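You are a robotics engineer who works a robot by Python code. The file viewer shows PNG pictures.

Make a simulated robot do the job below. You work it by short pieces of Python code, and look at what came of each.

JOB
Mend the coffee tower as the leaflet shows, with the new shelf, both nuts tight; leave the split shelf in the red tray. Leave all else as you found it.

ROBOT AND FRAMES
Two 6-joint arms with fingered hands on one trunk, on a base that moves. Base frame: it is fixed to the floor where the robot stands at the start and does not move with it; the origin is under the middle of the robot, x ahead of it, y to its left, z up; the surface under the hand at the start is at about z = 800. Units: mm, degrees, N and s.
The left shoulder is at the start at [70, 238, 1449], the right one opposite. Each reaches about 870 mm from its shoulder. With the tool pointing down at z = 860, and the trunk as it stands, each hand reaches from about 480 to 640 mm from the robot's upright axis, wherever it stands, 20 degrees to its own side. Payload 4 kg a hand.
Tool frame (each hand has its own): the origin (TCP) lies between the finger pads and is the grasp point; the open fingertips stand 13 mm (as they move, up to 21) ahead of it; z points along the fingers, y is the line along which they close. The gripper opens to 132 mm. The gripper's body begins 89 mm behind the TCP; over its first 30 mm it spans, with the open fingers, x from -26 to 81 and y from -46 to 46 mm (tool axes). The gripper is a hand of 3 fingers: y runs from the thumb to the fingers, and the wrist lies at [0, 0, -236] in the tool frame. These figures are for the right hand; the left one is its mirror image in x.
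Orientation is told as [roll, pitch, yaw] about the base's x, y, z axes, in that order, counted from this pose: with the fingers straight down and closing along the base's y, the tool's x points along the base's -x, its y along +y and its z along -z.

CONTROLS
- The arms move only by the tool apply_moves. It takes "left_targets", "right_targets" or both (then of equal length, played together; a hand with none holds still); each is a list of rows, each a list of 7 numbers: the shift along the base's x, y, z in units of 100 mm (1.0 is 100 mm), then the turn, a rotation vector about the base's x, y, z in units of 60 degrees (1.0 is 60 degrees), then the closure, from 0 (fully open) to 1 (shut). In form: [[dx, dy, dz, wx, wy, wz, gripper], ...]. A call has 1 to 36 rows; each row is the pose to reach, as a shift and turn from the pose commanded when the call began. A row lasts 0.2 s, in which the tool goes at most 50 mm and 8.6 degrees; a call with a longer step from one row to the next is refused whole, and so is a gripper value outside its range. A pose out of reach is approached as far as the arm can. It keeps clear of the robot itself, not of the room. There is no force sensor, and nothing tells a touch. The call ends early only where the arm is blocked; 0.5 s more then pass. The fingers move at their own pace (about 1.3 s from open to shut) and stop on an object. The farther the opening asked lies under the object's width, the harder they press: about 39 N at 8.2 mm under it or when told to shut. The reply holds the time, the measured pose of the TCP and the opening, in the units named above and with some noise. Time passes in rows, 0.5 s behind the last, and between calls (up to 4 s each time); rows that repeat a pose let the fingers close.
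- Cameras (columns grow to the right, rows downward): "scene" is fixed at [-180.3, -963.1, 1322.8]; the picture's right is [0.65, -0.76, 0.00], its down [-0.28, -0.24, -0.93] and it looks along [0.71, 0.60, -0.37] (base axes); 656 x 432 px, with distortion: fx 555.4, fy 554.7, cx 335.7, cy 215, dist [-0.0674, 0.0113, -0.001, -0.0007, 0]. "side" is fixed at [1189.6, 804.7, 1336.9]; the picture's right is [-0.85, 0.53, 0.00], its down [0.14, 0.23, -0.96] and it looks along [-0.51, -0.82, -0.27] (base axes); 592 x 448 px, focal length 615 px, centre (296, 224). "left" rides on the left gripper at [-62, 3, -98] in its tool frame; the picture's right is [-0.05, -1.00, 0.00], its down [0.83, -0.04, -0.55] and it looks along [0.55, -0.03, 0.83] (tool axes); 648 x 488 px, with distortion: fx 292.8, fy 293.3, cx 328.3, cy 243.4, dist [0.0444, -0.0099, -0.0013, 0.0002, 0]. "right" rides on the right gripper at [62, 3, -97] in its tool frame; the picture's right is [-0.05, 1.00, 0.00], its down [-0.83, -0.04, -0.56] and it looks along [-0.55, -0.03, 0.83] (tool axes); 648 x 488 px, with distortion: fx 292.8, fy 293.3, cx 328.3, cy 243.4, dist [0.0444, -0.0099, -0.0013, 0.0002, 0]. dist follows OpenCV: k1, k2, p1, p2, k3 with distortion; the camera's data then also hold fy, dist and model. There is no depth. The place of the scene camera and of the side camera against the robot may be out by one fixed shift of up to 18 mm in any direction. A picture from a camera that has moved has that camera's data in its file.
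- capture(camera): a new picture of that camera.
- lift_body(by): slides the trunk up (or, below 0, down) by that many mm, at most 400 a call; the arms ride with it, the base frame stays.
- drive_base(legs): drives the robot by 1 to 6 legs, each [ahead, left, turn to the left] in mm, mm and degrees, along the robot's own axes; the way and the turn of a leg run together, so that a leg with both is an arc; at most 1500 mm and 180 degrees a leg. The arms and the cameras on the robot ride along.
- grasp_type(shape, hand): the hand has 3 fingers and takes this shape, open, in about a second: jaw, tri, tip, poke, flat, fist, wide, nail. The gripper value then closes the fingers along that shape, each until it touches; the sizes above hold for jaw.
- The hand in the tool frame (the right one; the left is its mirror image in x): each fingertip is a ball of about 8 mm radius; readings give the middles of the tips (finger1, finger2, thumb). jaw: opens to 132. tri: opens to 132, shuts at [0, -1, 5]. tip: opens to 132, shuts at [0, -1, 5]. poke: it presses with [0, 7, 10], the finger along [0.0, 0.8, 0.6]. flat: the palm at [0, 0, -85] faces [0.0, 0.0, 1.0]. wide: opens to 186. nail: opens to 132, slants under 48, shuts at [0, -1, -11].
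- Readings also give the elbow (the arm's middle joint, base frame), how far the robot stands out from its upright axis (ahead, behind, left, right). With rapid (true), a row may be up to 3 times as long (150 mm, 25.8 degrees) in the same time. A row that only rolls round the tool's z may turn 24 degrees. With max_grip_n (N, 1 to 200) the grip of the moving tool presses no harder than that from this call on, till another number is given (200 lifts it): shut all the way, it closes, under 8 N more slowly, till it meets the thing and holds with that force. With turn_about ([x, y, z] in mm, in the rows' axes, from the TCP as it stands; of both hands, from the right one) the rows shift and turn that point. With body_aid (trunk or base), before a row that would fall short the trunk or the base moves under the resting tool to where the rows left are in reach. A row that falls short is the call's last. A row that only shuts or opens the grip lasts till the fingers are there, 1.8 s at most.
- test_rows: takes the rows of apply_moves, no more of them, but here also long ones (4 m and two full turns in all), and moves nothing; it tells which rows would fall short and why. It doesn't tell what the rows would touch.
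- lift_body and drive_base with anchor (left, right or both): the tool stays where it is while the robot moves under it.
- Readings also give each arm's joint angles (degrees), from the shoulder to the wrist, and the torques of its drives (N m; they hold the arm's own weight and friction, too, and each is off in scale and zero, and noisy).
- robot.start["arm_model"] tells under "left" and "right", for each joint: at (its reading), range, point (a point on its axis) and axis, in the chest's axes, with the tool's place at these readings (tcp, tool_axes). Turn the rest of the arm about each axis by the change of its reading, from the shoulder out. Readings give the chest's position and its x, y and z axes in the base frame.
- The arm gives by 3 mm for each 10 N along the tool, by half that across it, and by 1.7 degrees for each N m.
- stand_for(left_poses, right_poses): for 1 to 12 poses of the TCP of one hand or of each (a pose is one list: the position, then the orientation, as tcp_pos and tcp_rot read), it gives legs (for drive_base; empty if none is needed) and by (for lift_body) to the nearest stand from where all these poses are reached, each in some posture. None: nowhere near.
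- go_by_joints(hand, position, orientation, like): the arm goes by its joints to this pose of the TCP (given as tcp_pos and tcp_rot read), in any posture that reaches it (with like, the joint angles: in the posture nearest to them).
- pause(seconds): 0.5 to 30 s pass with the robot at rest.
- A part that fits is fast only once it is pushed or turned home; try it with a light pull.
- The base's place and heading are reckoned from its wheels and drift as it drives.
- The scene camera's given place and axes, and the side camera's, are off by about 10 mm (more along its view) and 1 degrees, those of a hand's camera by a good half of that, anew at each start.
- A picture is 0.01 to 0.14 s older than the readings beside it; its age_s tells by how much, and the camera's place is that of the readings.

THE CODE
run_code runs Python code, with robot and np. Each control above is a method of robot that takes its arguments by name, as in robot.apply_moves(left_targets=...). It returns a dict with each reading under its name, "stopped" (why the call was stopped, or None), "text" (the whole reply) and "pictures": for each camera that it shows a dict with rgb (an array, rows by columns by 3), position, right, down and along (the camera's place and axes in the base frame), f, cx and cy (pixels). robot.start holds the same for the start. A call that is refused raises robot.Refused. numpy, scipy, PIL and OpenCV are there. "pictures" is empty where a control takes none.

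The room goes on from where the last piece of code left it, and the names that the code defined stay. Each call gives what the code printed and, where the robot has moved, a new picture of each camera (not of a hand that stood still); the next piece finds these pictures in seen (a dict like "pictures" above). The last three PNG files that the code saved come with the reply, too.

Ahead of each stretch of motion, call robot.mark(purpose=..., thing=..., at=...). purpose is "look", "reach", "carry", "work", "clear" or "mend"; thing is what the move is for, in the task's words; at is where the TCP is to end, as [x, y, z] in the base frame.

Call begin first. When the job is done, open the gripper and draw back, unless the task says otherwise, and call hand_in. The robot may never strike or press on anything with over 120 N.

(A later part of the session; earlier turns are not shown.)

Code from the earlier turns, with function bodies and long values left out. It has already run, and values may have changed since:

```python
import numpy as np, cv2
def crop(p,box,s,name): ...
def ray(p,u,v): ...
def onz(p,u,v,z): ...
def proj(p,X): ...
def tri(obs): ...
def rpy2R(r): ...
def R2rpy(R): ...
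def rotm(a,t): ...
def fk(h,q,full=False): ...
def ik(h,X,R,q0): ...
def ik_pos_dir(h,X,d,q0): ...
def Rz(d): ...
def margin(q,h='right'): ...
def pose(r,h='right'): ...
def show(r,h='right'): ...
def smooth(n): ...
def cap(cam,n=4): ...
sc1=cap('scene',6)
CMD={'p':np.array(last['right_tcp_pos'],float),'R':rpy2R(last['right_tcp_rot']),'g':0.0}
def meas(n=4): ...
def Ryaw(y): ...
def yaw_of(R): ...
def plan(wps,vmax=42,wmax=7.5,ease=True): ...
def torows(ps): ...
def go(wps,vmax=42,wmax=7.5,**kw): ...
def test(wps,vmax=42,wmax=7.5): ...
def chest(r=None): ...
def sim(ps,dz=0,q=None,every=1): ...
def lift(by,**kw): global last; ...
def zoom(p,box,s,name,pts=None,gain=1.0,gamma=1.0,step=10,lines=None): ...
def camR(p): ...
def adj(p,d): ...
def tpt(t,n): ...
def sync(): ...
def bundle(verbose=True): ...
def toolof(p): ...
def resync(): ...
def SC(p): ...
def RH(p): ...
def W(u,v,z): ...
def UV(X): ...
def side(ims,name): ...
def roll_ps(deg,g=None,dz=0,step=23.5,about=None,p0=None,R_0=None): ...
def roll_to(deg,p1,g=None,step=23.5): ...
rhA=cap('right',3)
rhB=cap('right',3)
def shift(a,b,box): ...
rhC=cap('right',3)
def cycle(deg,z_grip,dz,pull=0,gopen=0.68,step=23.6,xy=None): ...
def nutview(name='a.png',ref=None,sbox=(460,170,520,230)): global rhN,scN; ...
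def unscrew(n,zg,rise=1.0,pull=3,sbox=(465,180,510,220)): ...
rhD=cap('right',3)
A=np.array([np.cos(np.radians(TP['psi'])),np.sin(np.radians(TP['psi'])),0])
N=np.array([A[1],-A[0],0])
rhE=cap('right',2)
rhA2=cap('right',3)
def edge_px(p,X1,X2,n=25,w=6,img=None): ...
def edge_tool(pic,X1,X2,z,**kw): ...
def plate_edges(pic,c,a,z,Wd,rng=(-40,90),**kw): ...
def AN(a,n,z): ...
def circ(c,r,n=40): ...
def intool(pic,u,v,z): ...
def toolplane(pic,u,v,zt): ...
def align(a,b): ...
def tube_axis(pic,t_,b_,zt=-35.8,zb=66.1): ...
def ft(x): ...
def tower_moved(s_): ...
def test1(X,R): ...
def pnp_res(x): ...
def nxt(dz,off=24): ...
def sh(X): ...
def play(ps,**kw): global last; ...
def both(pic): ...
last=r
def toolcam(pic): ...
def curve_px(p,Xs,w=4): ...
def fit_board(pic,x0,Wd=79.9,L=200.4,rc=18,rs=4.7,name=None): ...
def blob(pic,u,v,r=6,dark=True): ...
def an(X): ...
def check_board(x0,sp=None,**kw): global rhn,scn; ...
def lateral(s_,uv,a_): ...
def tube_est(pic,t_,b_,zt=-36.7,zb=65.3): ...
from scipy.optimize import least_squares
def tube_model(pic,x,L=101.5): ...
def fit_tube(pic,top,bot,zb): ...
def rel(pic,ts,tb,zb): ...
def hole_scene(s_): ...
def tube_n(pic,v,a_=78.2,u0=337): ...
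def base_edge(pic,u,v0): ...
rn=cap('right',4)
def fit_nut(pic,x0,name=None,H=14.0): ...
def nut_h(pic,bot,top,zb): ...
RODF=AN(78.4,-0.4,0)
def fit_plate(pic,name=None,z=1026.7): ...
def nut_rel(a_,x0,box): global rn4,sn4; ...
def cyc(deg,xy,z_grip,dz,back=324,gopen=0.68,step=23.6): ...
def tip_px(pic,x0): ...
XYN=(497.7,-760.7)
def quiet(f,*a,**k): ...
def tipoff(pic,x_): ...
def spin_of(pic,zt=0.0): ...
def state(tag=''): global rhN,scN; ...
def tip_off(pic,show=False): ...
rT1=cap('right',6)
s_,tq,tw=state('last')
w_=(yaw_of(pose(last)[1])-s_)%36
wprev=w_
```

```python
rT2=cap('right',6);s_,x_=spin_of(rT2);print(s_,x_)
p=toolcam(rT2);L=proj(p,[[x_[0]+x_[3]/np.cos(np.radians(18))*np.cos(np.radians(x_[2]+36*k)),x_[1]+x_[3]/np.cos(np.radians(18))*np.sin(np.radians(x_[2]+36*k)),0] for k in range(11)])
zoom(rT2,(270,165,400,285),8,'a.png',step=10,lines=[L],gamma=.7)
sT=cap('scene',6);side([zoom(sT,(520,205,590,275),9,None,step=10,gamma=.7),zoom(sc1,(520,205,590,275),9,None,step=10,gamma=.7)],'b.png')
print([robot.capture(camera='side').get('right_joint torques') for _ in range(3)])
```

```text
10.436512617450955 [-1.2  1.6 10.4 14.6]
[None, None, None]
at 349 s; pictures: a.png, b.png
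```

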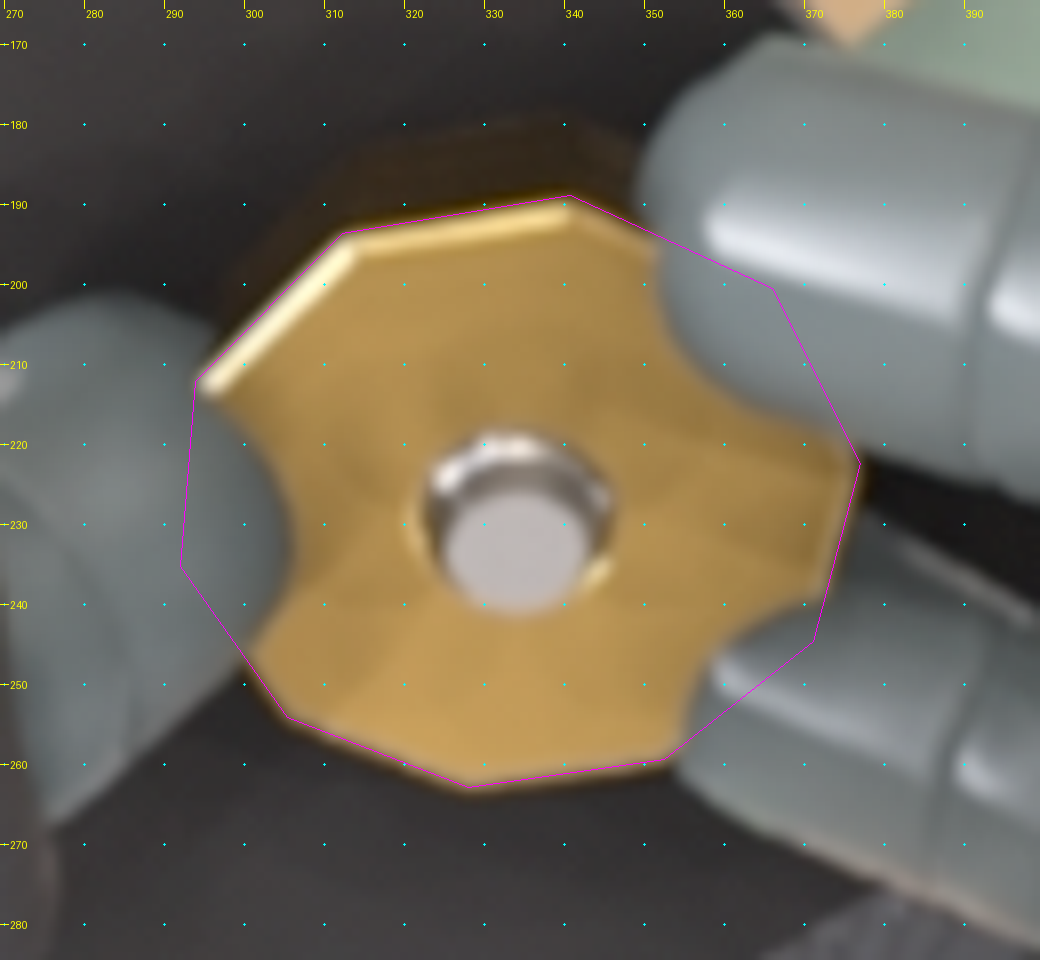

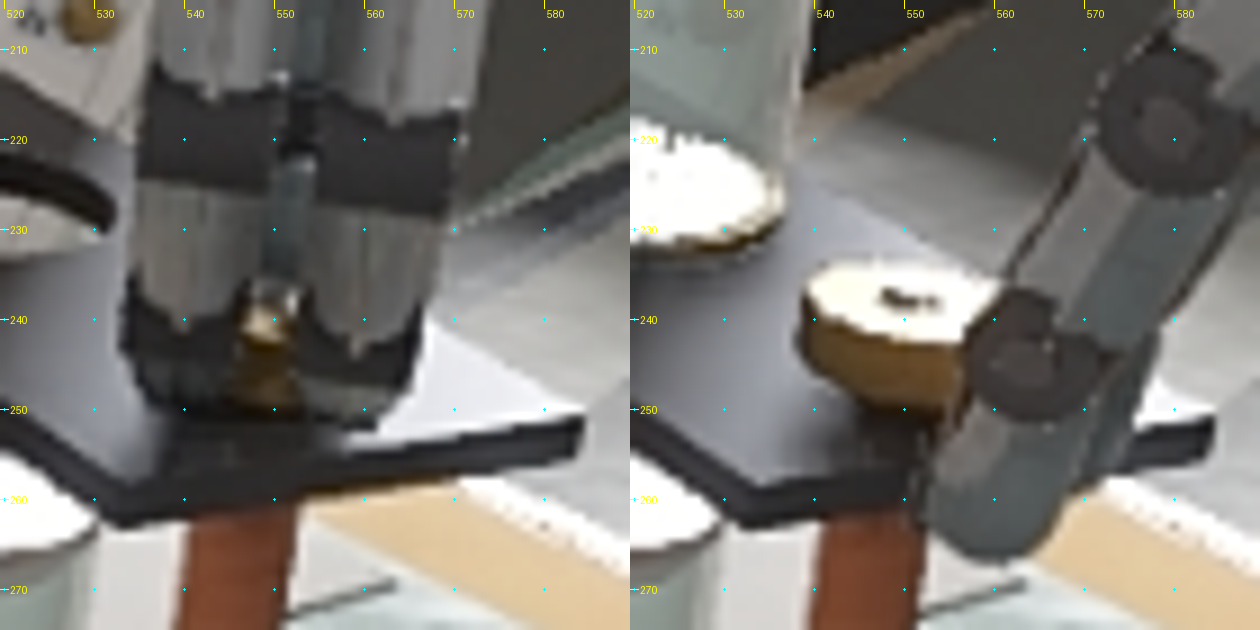

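```python
print('tray rim',[onz(RH(rn),u,v,835).round(0) for u,v in[(290,408),(200,418),(345,470)]],'holder',onz(RH(rn),400,465,815).round(0))
N1=np.array([566.9,-365.4,815.6])
def yawpath(wps,y0,y1,vmax=42):
    """positions as in plan(), the yaw spread evenly over the rows (at most 8.3 deg a row)"""
    k=1.0
    while True:
        ps=plan([(w[0],None,w[1],w[2]*k) for w in wps]);n=len(ps)-2
        if abs(y1-y0)/n<=8.3: break
        k*=0.95
    return [(p,Ryaw(y0+(y1-y0)*min(1,(i+1)/n)),g) for i,(p,R,g) in enumerate(ps)]
y0=yaw_of(CMD['R'])-360;print(y0)
p0=CMD['p'].copy();CM=dict(CMD);CMD['p']=p0+[0,0,22];CMD['g']=0.62
wps=[(np.array([506,-735,1076.]),None,25),(np.array([530,-600,1072.]),None,42),(np.array([560,-410,925.]),None,44),(N1+[0,-2,45],0.63,34),(N1+[0,0,10],None,18),(N1,None,6)]
psN=yawpath(wps,y0,-100);CMD.update(CM);print(len(psN))
sim(psN,every=2);print(robot.test_rows(right_targets=torows(psN))['text'])
```

```text
tray rim [array([ 586., -398.,  835.]), array([ 622., -424.,  835.]), array([ 617., -332.,  835.])] holder [ 623. -268.  815.]
-254.9999999999999
21
0 [ 500.4 -752.4 1066.1] 113 [  3.8  64.5  64.7  65.1 -82.9 133.8] 0.0
2 [ 511.6 -703.6 1075.1] 129 [ -1.   66.   76.5  66.7 -83.5 128. ] 0.0
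4 [ 523.3 -638.  1073.1] 146 [ -1.9  62.3  87.8  62.3 -87.  122.1] 0.0
6 [ 533.7 -576.8 1054.1] 162 [  0.5  52.1  93.8  52.2 -92.8 110.8] 0.0
8 [ 542.3 -522.  1011.6] 178 [  2.4  38.7  94.   38.8 -95.5  94. ] 0.0
10 [ 551.  -467.1  969.2] -165 [  3.8  26.   91.5  26.  -95.1  75.8] 0.0
12 [ 559.6 -412.2  926.7] -149 [  5.2  14.8  86.1  14.8 -91.4  57.8] 0.0
14 [ 564.6 -381.5  881.9] -133 [  7.    8.8  77.1   8.8 -84.3  40.5] 0.0
16 [ 566.9 -366.5  845.6] -116 [  9.2   6.1  68.1   6.2 -77.3  23.9] 0.0
18 [ 566.9 -365.4  822.8] -100 [ 10.9   5.6  61.5   5.7 -72.5   7.1] 0.0
20 [ 566.9 -365.4  815.6] -100 [ 11.6   5.5  59.2   5.7 -70.9   6.9] 0.0
every row is in reach
right fingertips at the last pose, as now bent (base frame): [[585.0, -357.0, 812.0], [580.0, -380.0, 811.0], [551.0, -363.0, 813.0]]
at 349 s; pictures: scene, side
```

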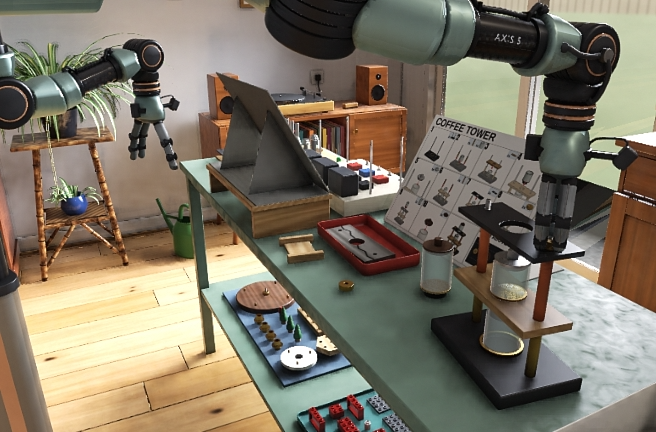

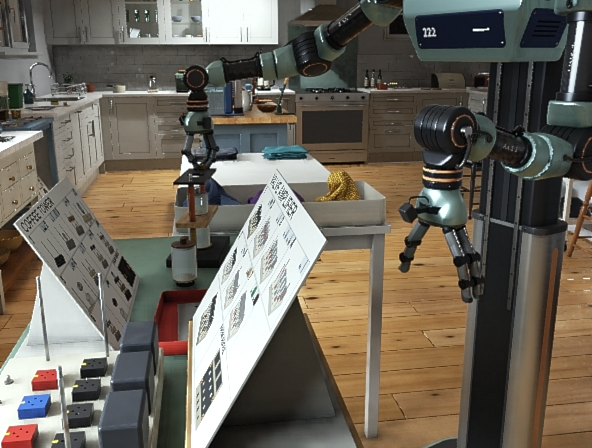

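```python
zoom(sT,(300,200,440,300),8,'a.png',step=10,gamma=.7)
zoom(rn,(140,390,480,488),3,'b.png',step=20,gamma=.7)
print('tray foot',[onz(RH(rn),u,v,800.6).round(0) for u,v in[(290,407),(200,418),(310,418),(345,468)]])
print('scene foot',[onz(SC(sT),u,v,800.6).round(0) for u,v in[(366,275),(319,235),(419,264)]])
```

```text
tray foot [array([ 640., -359.,  801.]), array([ 694., -397.,  801.]), array([ 642., -340.,  801.]), array([ 683., -263.,  801.])]
scene foot [array([ 644., -361.,  801.]), array([ 744., -146.,  801.]), array([ 757., -419.,  801.])]
at 349 s; pictures: a.png, b.png
```

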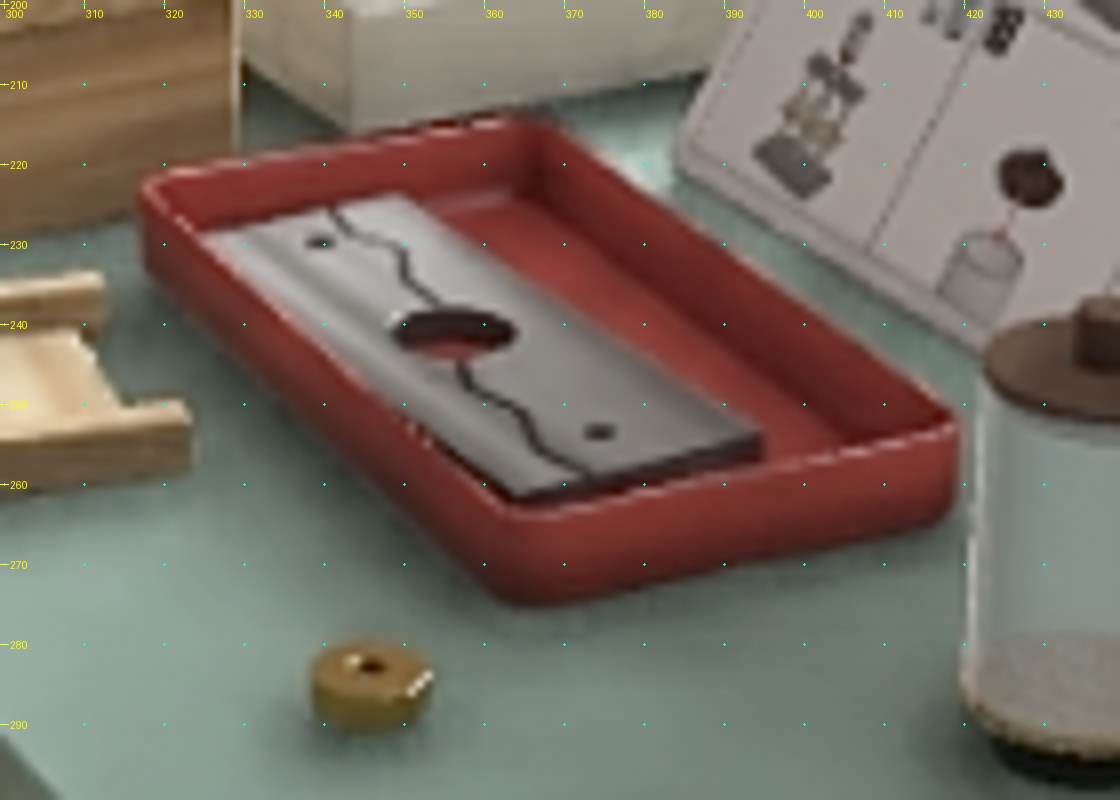

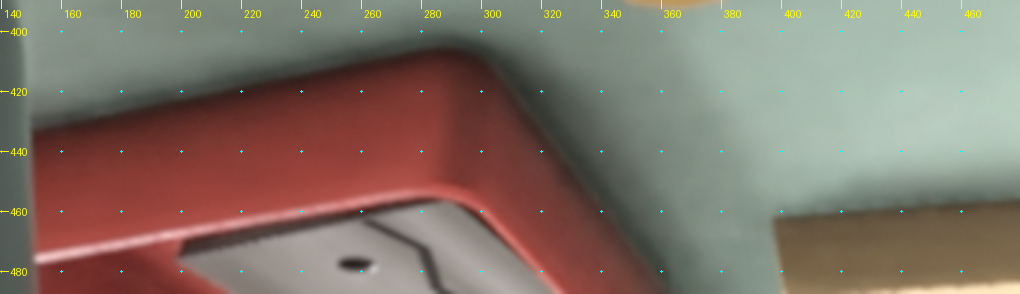

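```python
robot.mark(purpose="clear",thing="nut",at=[498,-761,1063])
p0=CMD['p'].copy();R=CMD['R']
play([(p0,R,0.62),(p0+[0,0,8],R,0.62),(p0+[0,0,22],R,0.62)])
rT3=cap('right',3)
robot.mark(purpose="reach",thing="nut",at=N1.tolist())
psN=yawpath(wps,y0,-130);print(len(psN))
play(psN)
rn=cap('right',4);print(both(rn),intool(rn,333,220,814.8));sN=cap('scene',4)
s_,x_=spin_of(rT3,zt=22);print('near nut after release',round((yaw_of(toolof(rT3)[1])-s_)%36,1))
side([zoom(rn,(260,160,400,290),5,None,step=20),zoom(rT3,(260,140,400,270),5,None,step=20)],'a.png')
side([zoom(sN,(520,205,590,275),9,None,step=10,gamma=.7),zoom(sc1,(520,205,590,275),9,None,step=10,gamma=.7)],'b.png');tower_moved(sN)
```

```text
t 351.2 stop None pos [497.8, -762.4, 1061.1] rot [0.4, -0.3, 105.0] w 50.2 q [5.5, 63.6, 0.0, 61.9, 63.9, -83.3, 139.6] chest [117.6, -80.7, 1489.7]
   err [ 0.1 -1.7 -0.3] [0.2 0.5 0. ]
18
t 356.0 stop None pos [567.3, -368.0, 817.0] rot [0.1, -0.4, -129.9] w 49.7 q [11.1, 5.5, 0.0, 60.1, 5.4, -71.3, 37.0] chest [118.3, -76.7, 1488.5]
   err [ 0.4 -2.6  1.4] [-0.4  0.2  0.1]
(array([ 567.7, -366.2,  816.9]), array([[ 0.6,  0.8, -0. ],
       [ 0.8, -0.6, -0. ],
       [-0. ,  0. , -1. ]])) [1.4 1.4 2. ]
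near nut after release 19.1
base corners shift px [[-0.1599999964237213, -0.07999999821186066], [-0.1599999964237213, -0.03999999910593033]]
at 356 s; pictures: scene, right, side, a.png, b.png
```

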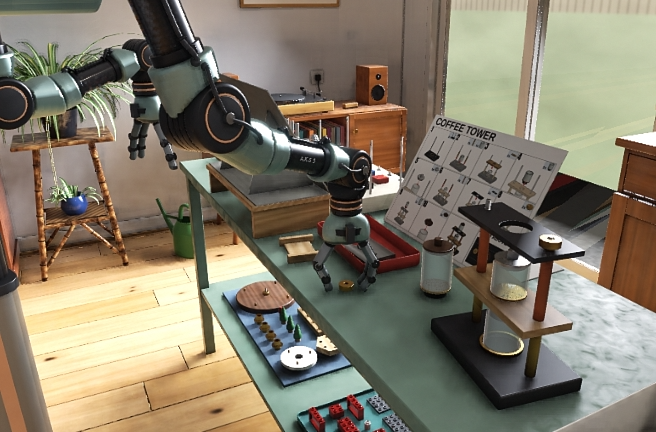

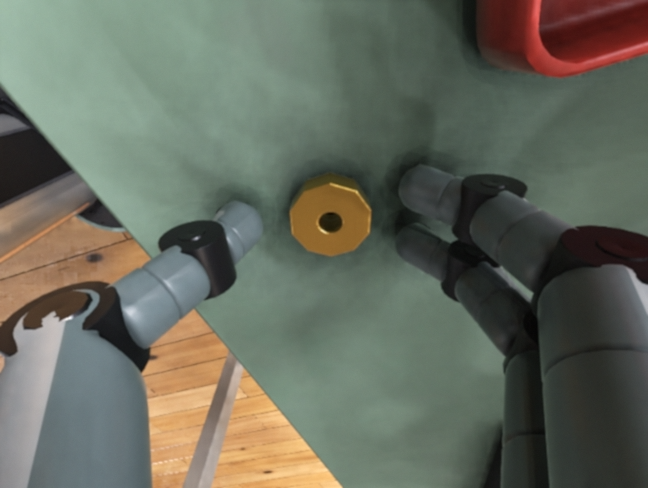

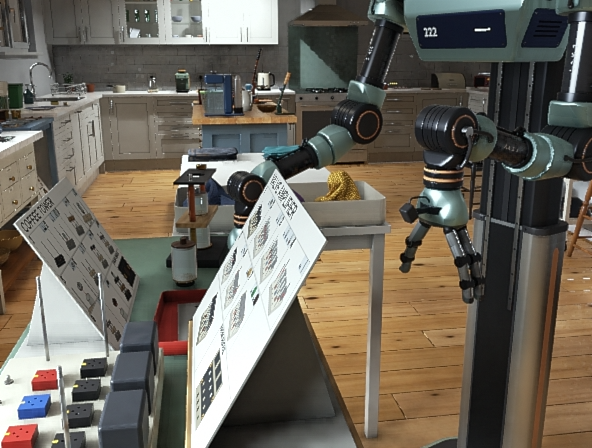

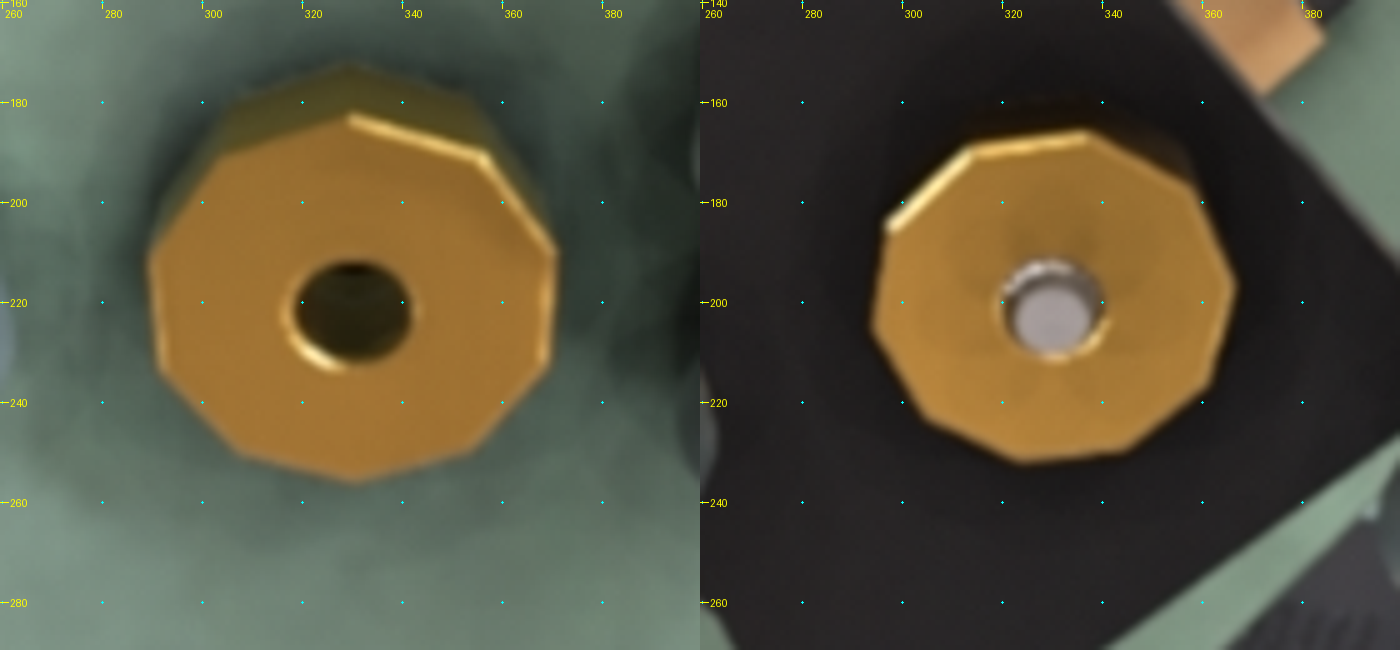

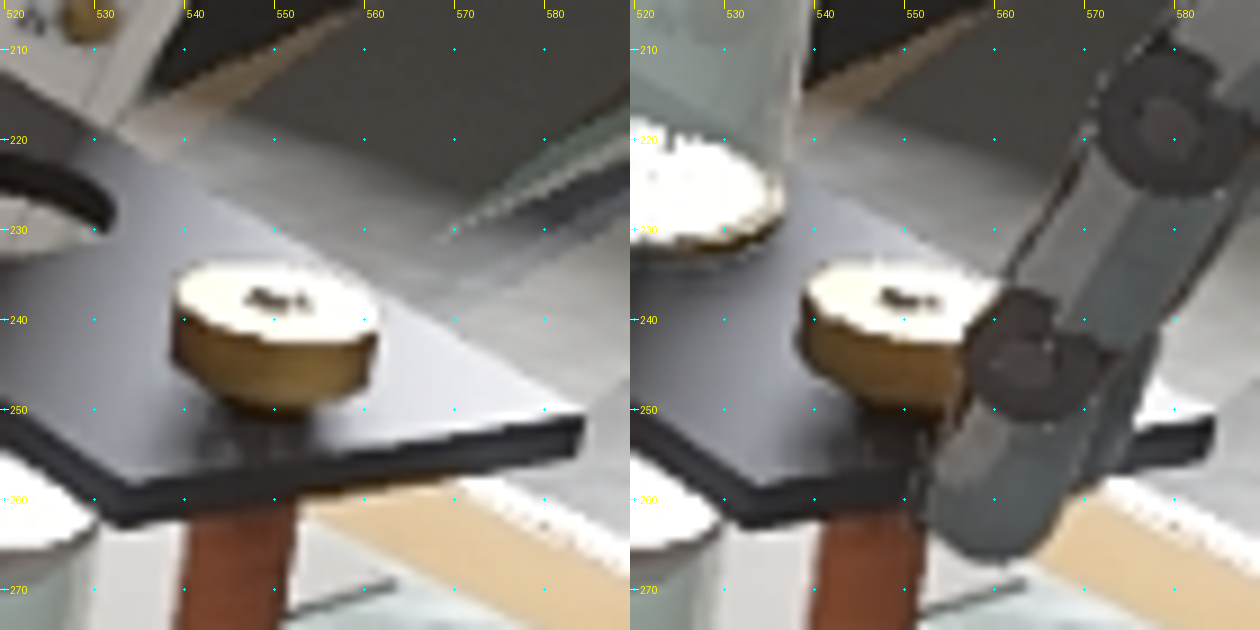

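```python
d=intool(rn,330,222,814.8);print(d);R=CMD['R']
p0=CMD['p']+R[:,0]*(d[0]-0.2)+R[:,1]*(d[1]-0.8)+[0,0,-0.9]
play([(p0,R,0.68),(p0,R,1.0),(p0,R,1.0)],max_grip_n=20)
rn2=cap('right',4);s_,x_=spin_of(rn2,zt=0.6);print(s_,x_,last['right_fingertips'])
xb,_=fit_nut(rn2,[x_[0],x_[1],.6,0,0,s_,14.9],H=10.3)
R62=Ryaw(62.5);ph=RODF-R62@np.r_[x_[:2],0]+[-1.0,0.5,1059.5];print(ph)
robot.mark(purpose="carry",thing="nut",at=[round(ph[0],1),round(ph[1],1),1045])
wps=[(p0+[0,0,16],None,12),(np.array([566,-400,900.]),None,30),(np.array([572,-510,1045.]),None,30),(np.array([581,-595,1076.]),None,26),(ph+[-1,7,10],None,18),(ph+[0,0.5,4],None,8),(ph,None,3)]
psN=yawpath(wps,-130,62.5);print(len(psN));sim(psN,every=4)
play(psN)
ZT=0.4;xd=nut_rel(1,xb,(465,172,510,220))
```

```text
[0.6 0.3 2. ]
t 357.8 stop None pos [566.4, -366.2, 814.7] rot [0.1, -0.4, -129.9] w 22.3 q [11.3, 5.4, 0.0, 59.6, 5.3, -71.0, 37.0] chest [118.4, -76.7, 1488.5]
   err [-0.4 -1.5  0. ] [-0.4  0.2  0.1]
3.7303997659804105 [ 1.   1.1  3.7 14.6] [[12.1, 18.8, 4.8], [-12.5, 17.3, 6.0], [0.0, -19.9, 4.2]]
nut [0.94, 1.23, 0.24, 1.96, -1.82, 3.29, 14.9] bottom [0.61, 0.88, 10.53] med 0.2
[ 587.1 -631.3 1059.5]
27
0 [ 566.8 -364.7  818.8] -122 [ 11.4   5.8  60.    6.1 -71.6  29.1] 0.0
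4 [ 566.3 -388.1  876.7] -92 [  7.8  10.   75.   10.  -83.   -1.2] 0.0
8 [ 567.8 -433.4  944. ] -61 [  7.   18.7  85.8  18.7 -93.  -30.8] 0.0
12 [ 570.5 -482.5 1008.8] -30 [  8.4  29.6  91.4  29.8 -99.6 -59.5] 0.0
16 [ 575.1 -539.1 1055.6] 1 [  11.1   40.    89.8   40.1 -101.   -91.1] 0.0
20 [ 582.3 -602.2 1074.4] 32 [  15.3   46.1   80.8   44.8  -98.8 -128.5] 0.0
24 [ 587.1 -630.9 1062.5] 63 [  18.3   45.9   72.8   43.4  -96.  -164.9] 0.0
26 [ 587.1 -631.3 1059.5] 63 [  18.3   45.7   72.4   43.1  -95.7 -165.2] 0.0
t 364.4 stop None pos [586.8, -631.9, 1058.6] rot [0.1, 0.1, 62.4] w 23.1 q [17.4, 45.9, 0.0, 73.7, 43.6, -95.8, -164.2] chest [119.0, -79.8, 1489.5]
   err [-0.3 -0.6 -0.9] [-0.   0.1 -0.1]
nut [1.22, 1.29, -0.24, -1.28, -3.48, 2.33, 14.9] bottom [0.6, 1.52, 10.04] med 0.19
code74:15: RuntimeWarning: invalid value encountered in scalar divide
  out.append([*(c+m*(ww@s[lo:hi]/ww.sum())),g[i]*4*(0<i<len(s)-1)])
plate [1.69, -0.92, -0.29, 1026.69] med 0.11 30
tcp [  79.5   -0.3 1059.2] nut top in tool [0.9 1.3 0.4] nut-hole [-1.4 -0.1 22.1]
base corners shift px [[-0.15000000596046448, -0.07000000029802322], [-0.1599999964237213, -0.03999999910593033]]
at 364 s; pictures: scene, right, side, a.png
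```

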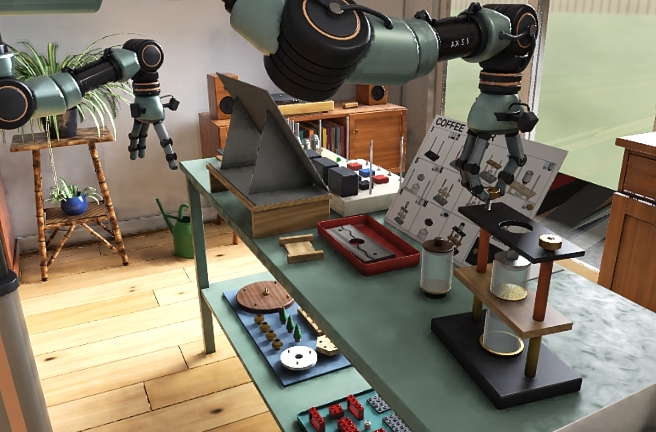

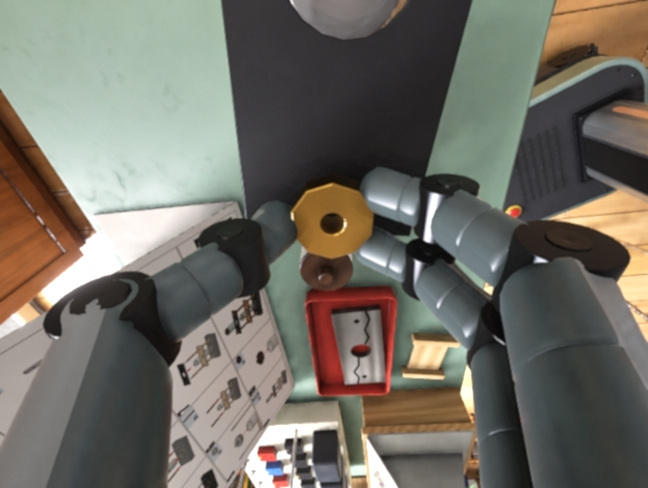

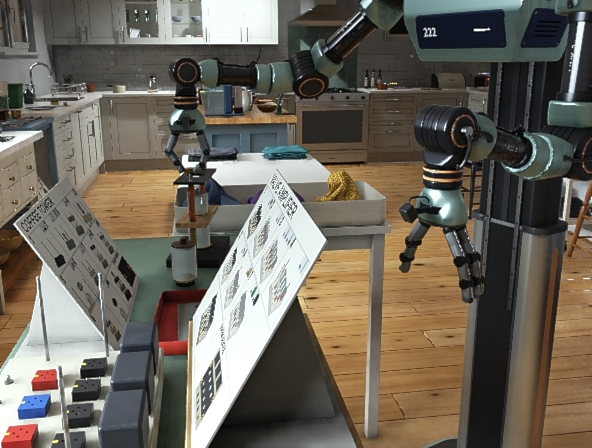

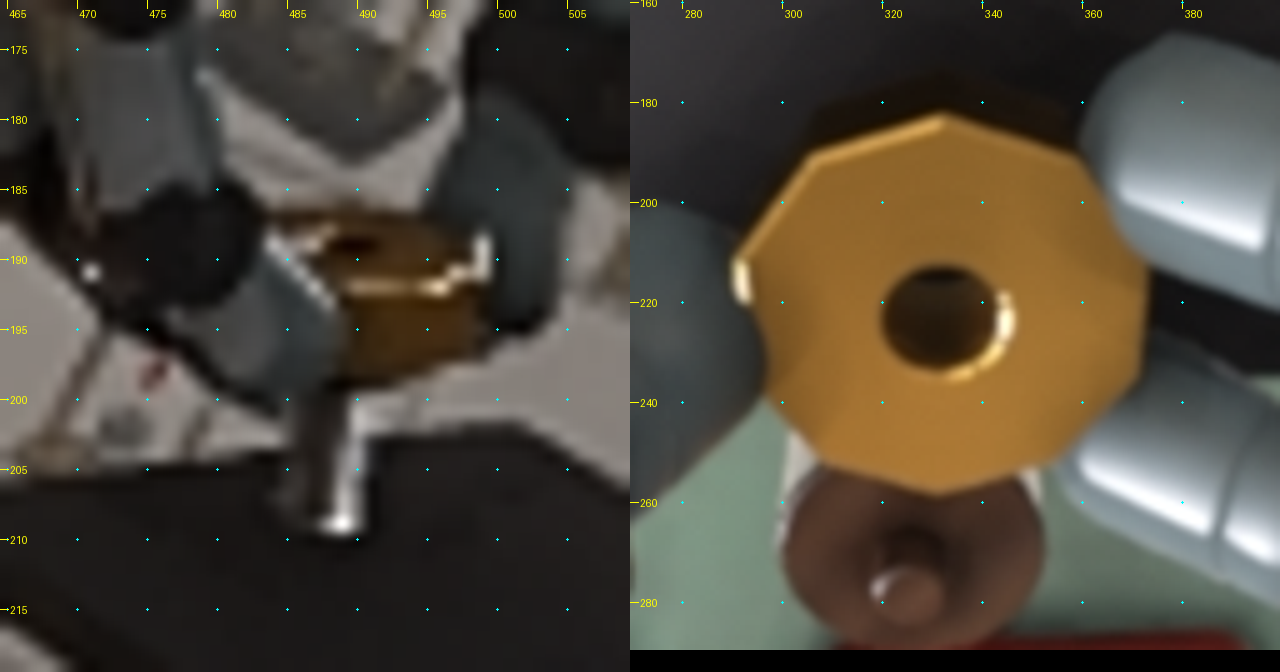

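```python
import warnings;warnings.filterwarnings('ignore')
for nm,p_,zt in(('C',rhC,0.9),('D',rhD,1.5),('E',rhE,1.5),('now',rn4,0.3)):
    s_,x_=spin_of(p_,zt);pT,RT=toolof(p_);hn,hf=fit_plate(p_,'b.png' if nm=='now' else None);print(nm,x_.round(2),(an(pT+RT@np.array([x_[0],x_[1],zt+8]))-an(hf)).round(2),an(pT))
print(lateral(sn4,(488.7,189),78.2),lateral(sn4,(487.7,205),78.2))
zoom(sn4,(475,180,505,212),26,'a.png',step=5,gamma=.6)
```

```text
plate [0.61, -0.61, -0.27, 1026.32] med 0.09 28
C [-0.2 -0.1 23.9 14.3] [-0.7  0.2  7.3] [  77.8   -0.7 1042.6]
plate [-0.18, -0.36, -0.04, 1026.39] med 0.08 30
D [-0.1 -0.6 21.6 14.8] [-0.3 -0.5 13.3] [  77.5   -1.5 1049.2]
plate [0.63, 0.15, -0.08, 1026.84] med 0.11 33
E [ 0.1 -0.8 21.8 14.7] [ 0.1 -0.1 28.7] [  78.8   -0.9 1065.1]
plate [1.69, -0.92, -0.29, 1026.69] med 0.11 30
now [ 0.8  0.9  3.1 14.8] [-1.3  0.2 24.2] [  79.5   -0.3 1059.2]
(0.14, 1057.6) (-0.71, 1031.4)
at 364 s; pictures: b.png, a.png
```

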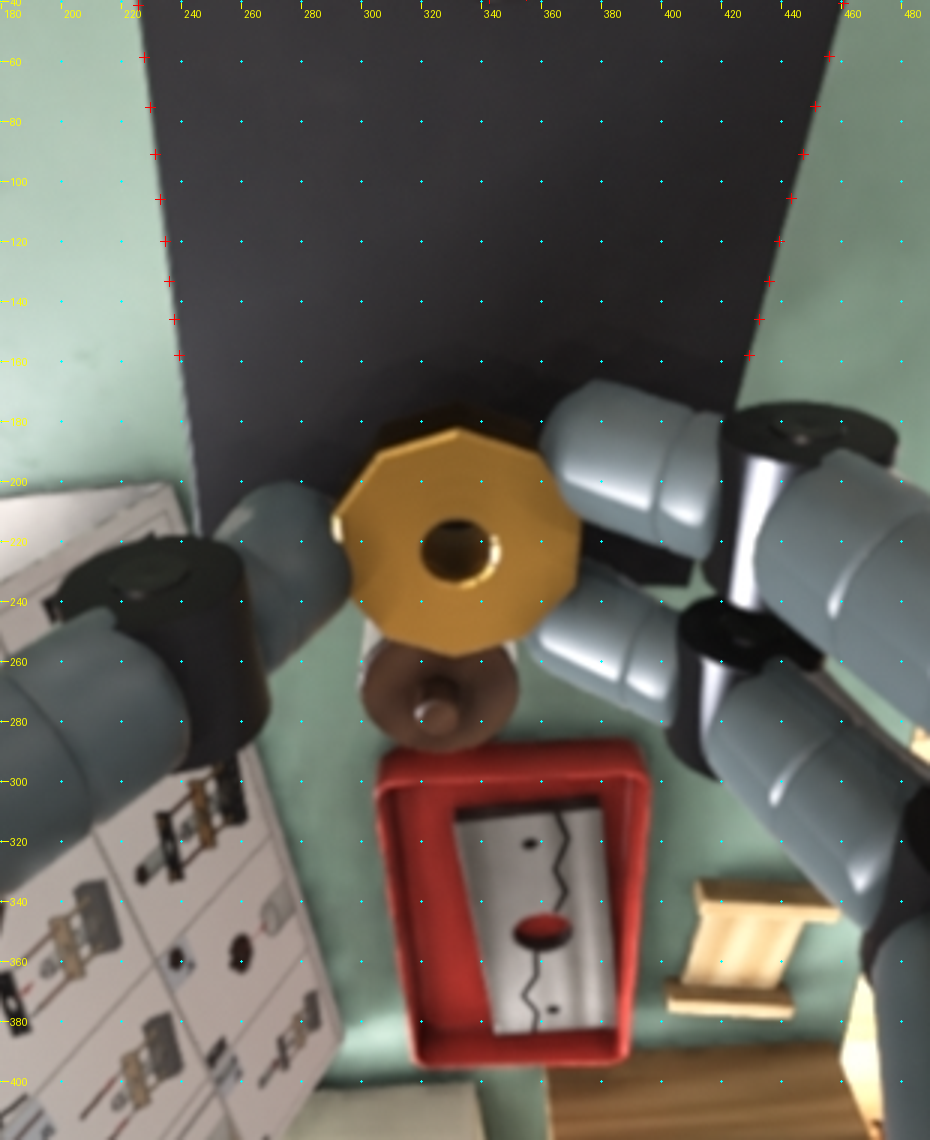

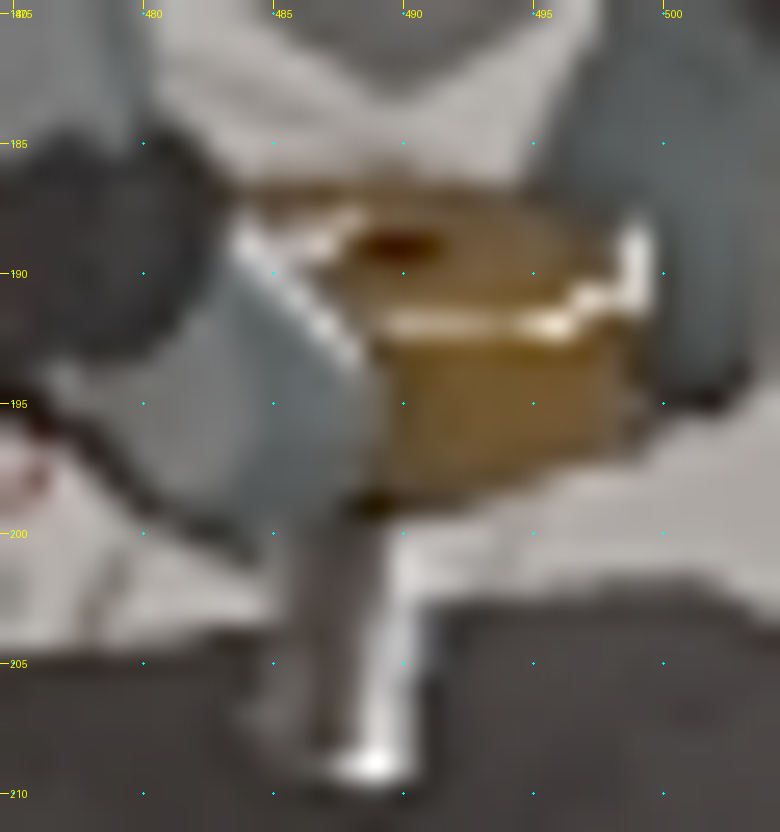

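```python
p1=CMD['p']+0.4*A-0.2*N
go([(p1+[0,0,-1.2],None,None,1.2),([p1[0],p1[1],1051],None,None,1.7)])
xd=nut_rel(1,xd,(465,172,510,220));print(last['right_joint torques'])
```

```text
t 366.0 stop None pos [589.0, -630.9, 1055.1] rot [0.0, 0.0, 62.5] w 23.4 q [17.7, 45.3, 0.0, 73.1, 42.9, -95.3, -164.6] chest [118.1, -77.9, 1489.7]
   err [ 1.8 -0.1  4.1] [0. 0. 0.]
nut [0.42, 1.06, -0.26, 1.15, -0.21, 3.34, 14.9] bottom [0.38, 0.85, 10.04] med 0.23
plate [1.35, -0.61, -0.4, 1026.59] med 0.12 29
tcp [  81.3    0.2 1055.7] nut top in tool [0.  1.  0.4] nut-hole [ 1.6  0.4 18.7]
base corners shift px [[-0.14000000059604645, -0.07999999821186066], [-0.1599999964237213, -0.03999999910593033]]
[4.08, 10.31, -1.16, 1.52, -0.32, -0.14, 0.08]
at 366 s; pictures: scene, right, side, a.png
```

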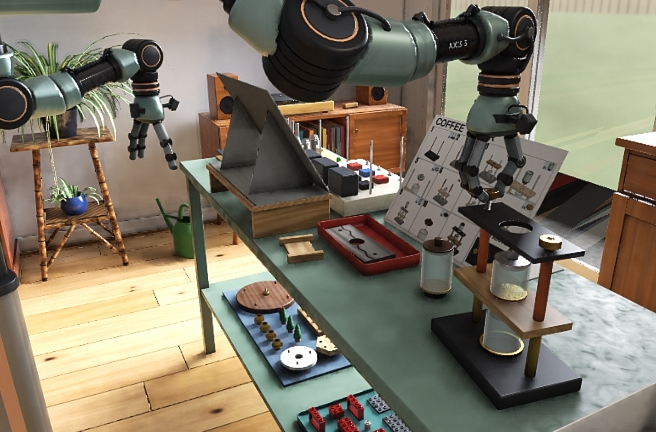

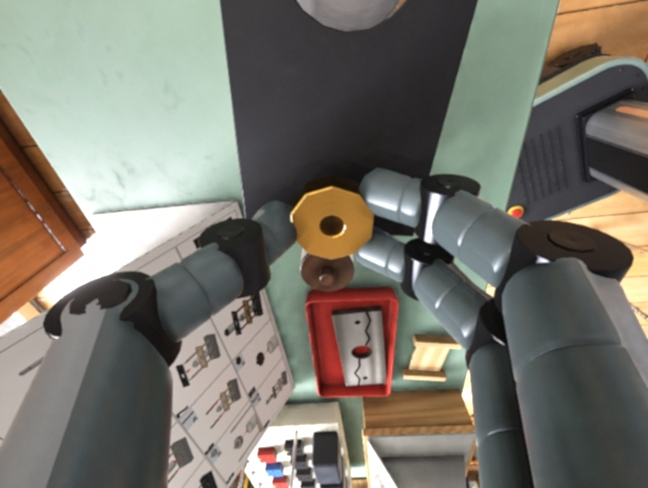

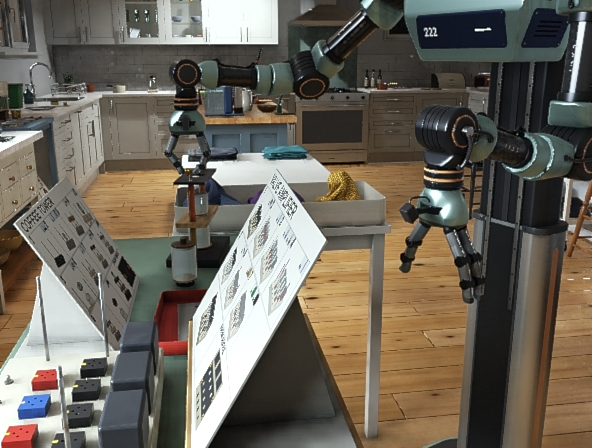

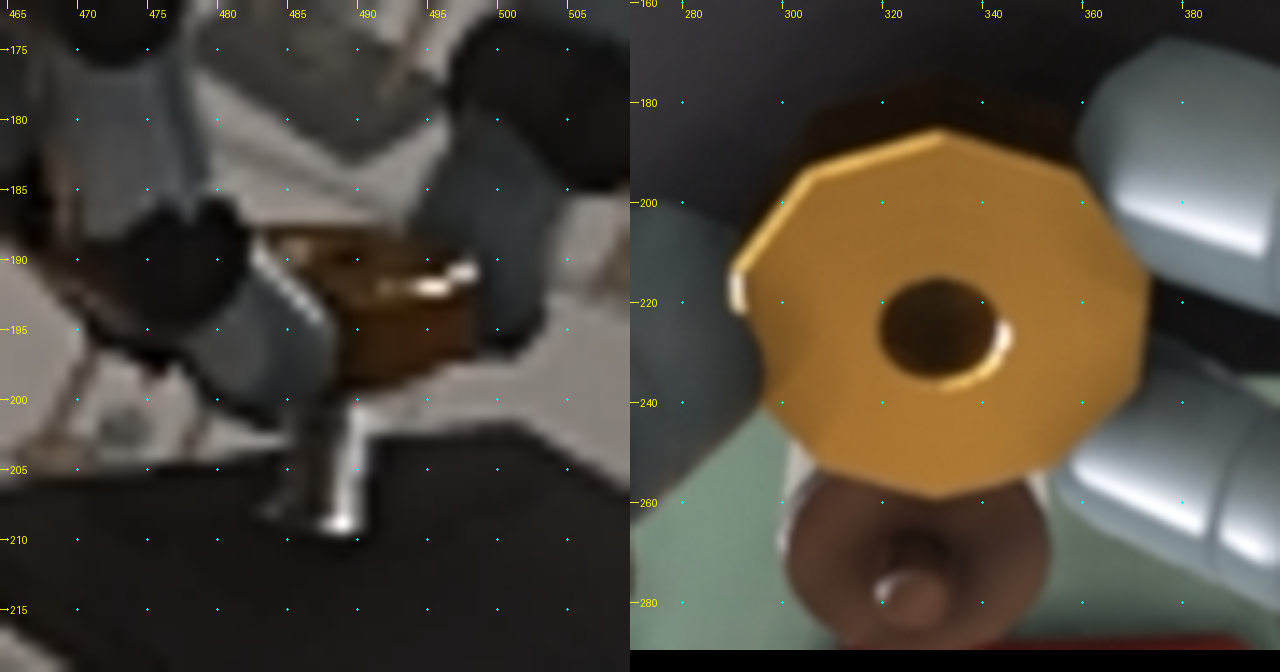

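```python
robot.mark(purpose="mend",thing="nut",at=[586,-632,1050])
p1=CMD['p']-1.5*A-0.3*N
go([(CMD['p']+[0,0,3.0],None,None,3),([p1[0],p1[1],1054.5],None,None,0.8),([p1[0],p1[1],1051],None,None,1.4)])
xd=nut_rel(1,xd,(465,172,510,220));print(last['right_joint torques'])
```

```text
t 367.7 stop None pos [587.0, -633.1, 1051.8] rot [0.2, -0.1, 62.4] w 22.3 q [17.4, 45.4, 0.0, 72.8, 43.0, -94.9, -164.8] chest [118.8, -79.5, 1489.2]
   err [ 0.9 -1.2  0.8] [ 0.2  0.1 -0.1]
nut [0.61, 2.03, 1.28, 4.55, -2.72, 2.68, 14.9] bottom [0.12, 1.21, 11.54] med 0.26
plate [1.45, 0.2, -0.4, 1027.13] med 0.13 31
tcp [  79.4    1.  1052.6] nut top in tool [1.1 2.  0.4] nut-hole [-1.6 -0.6 15.1]
base corners shift px [[-0.12999999523162842, -0.07999999821186066], [-0.14000000059604645, -0.019999999552965164]]
[5.32, 13.47, -0.96, 3.42, -0.46, -0.04, 0.08]
at 368 s; pictures: scene, right, side, a.png
```

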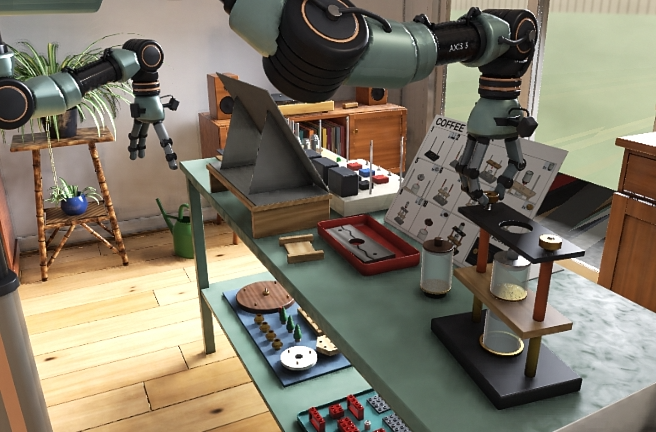

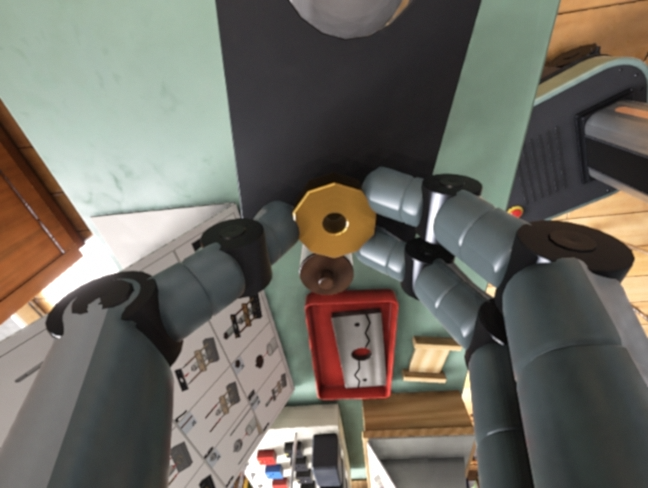

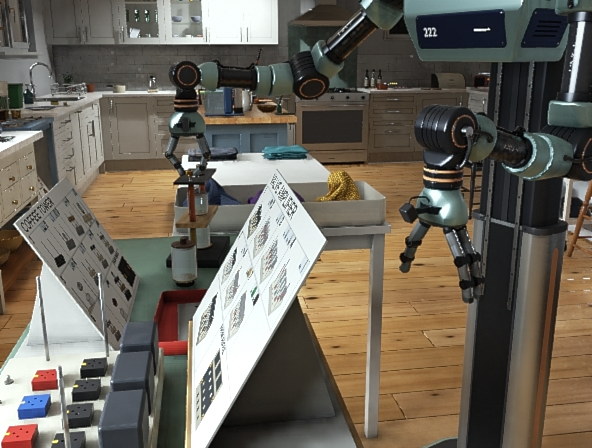

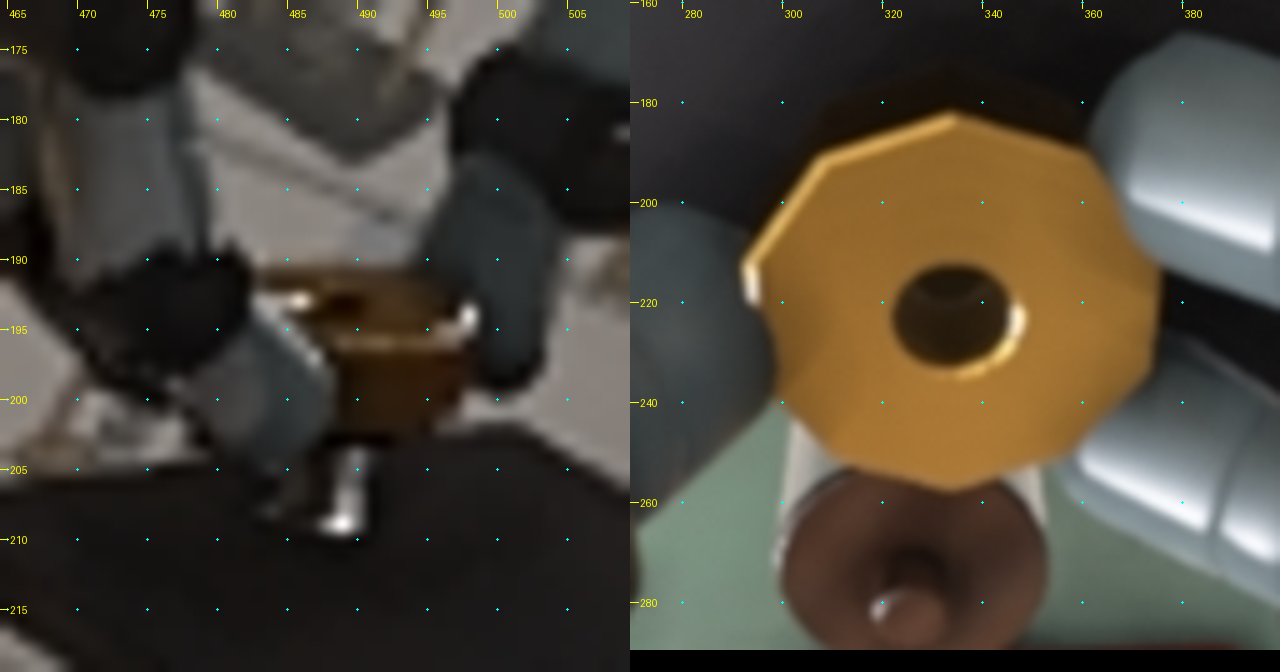

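```python
robot.mark(purpose="carry",thing="nut",at=[586,-632,1045])
p1=CMD['p']+0.3*A-0.3*N
go([([p1[0],p1[1],1043.8],None,None,1.8)])
xd=nut_rel(1,xd,(465,175,510,223));print(last['right_joint torques'],last["right joints allow a turn about the tool's z of"],tip_off(rn4))
```

```text
t 369.4 stop None pos [587.9, -631.7, 1043.9] rot [0.2, 0.0, 62.4] w 23.2 q [17.6, 44.6, 0.0, 71.7, 42.2, -94.2, -165.3] chest [118.0, -78.5, 1489.5]
   err [ 1.9 -0.2  0.1] [ 0.1  0.2 -0.1]
nut [1.59, 1.64, -0.68, 2.46, -0.44, 2.45, 14.9] bottom [1.52, 1.19, 9.61] med 0.22
plate [1.13, 0.3, -0.34, 1026.28] med 0.1 26
tcp [  79.8    0.9 1044.7] nut top in tool [1.  1.6 0.4] nut-hole [-0.7 -0.4  8. ]
base corners shift px [[-0.14000000059604645, -0.07999999821186066], [-0.1599999964237213, -0.009999999776482582]]
[5.84, 13.06, -1.4, 2.8, -0.59, 0.09, 0.02] [330.0, 0.0] ([-0.33, 0.03], np.float64(4.02), np.float64(14.46))
at 369 s; pictures: scene, right, side, a.png
```

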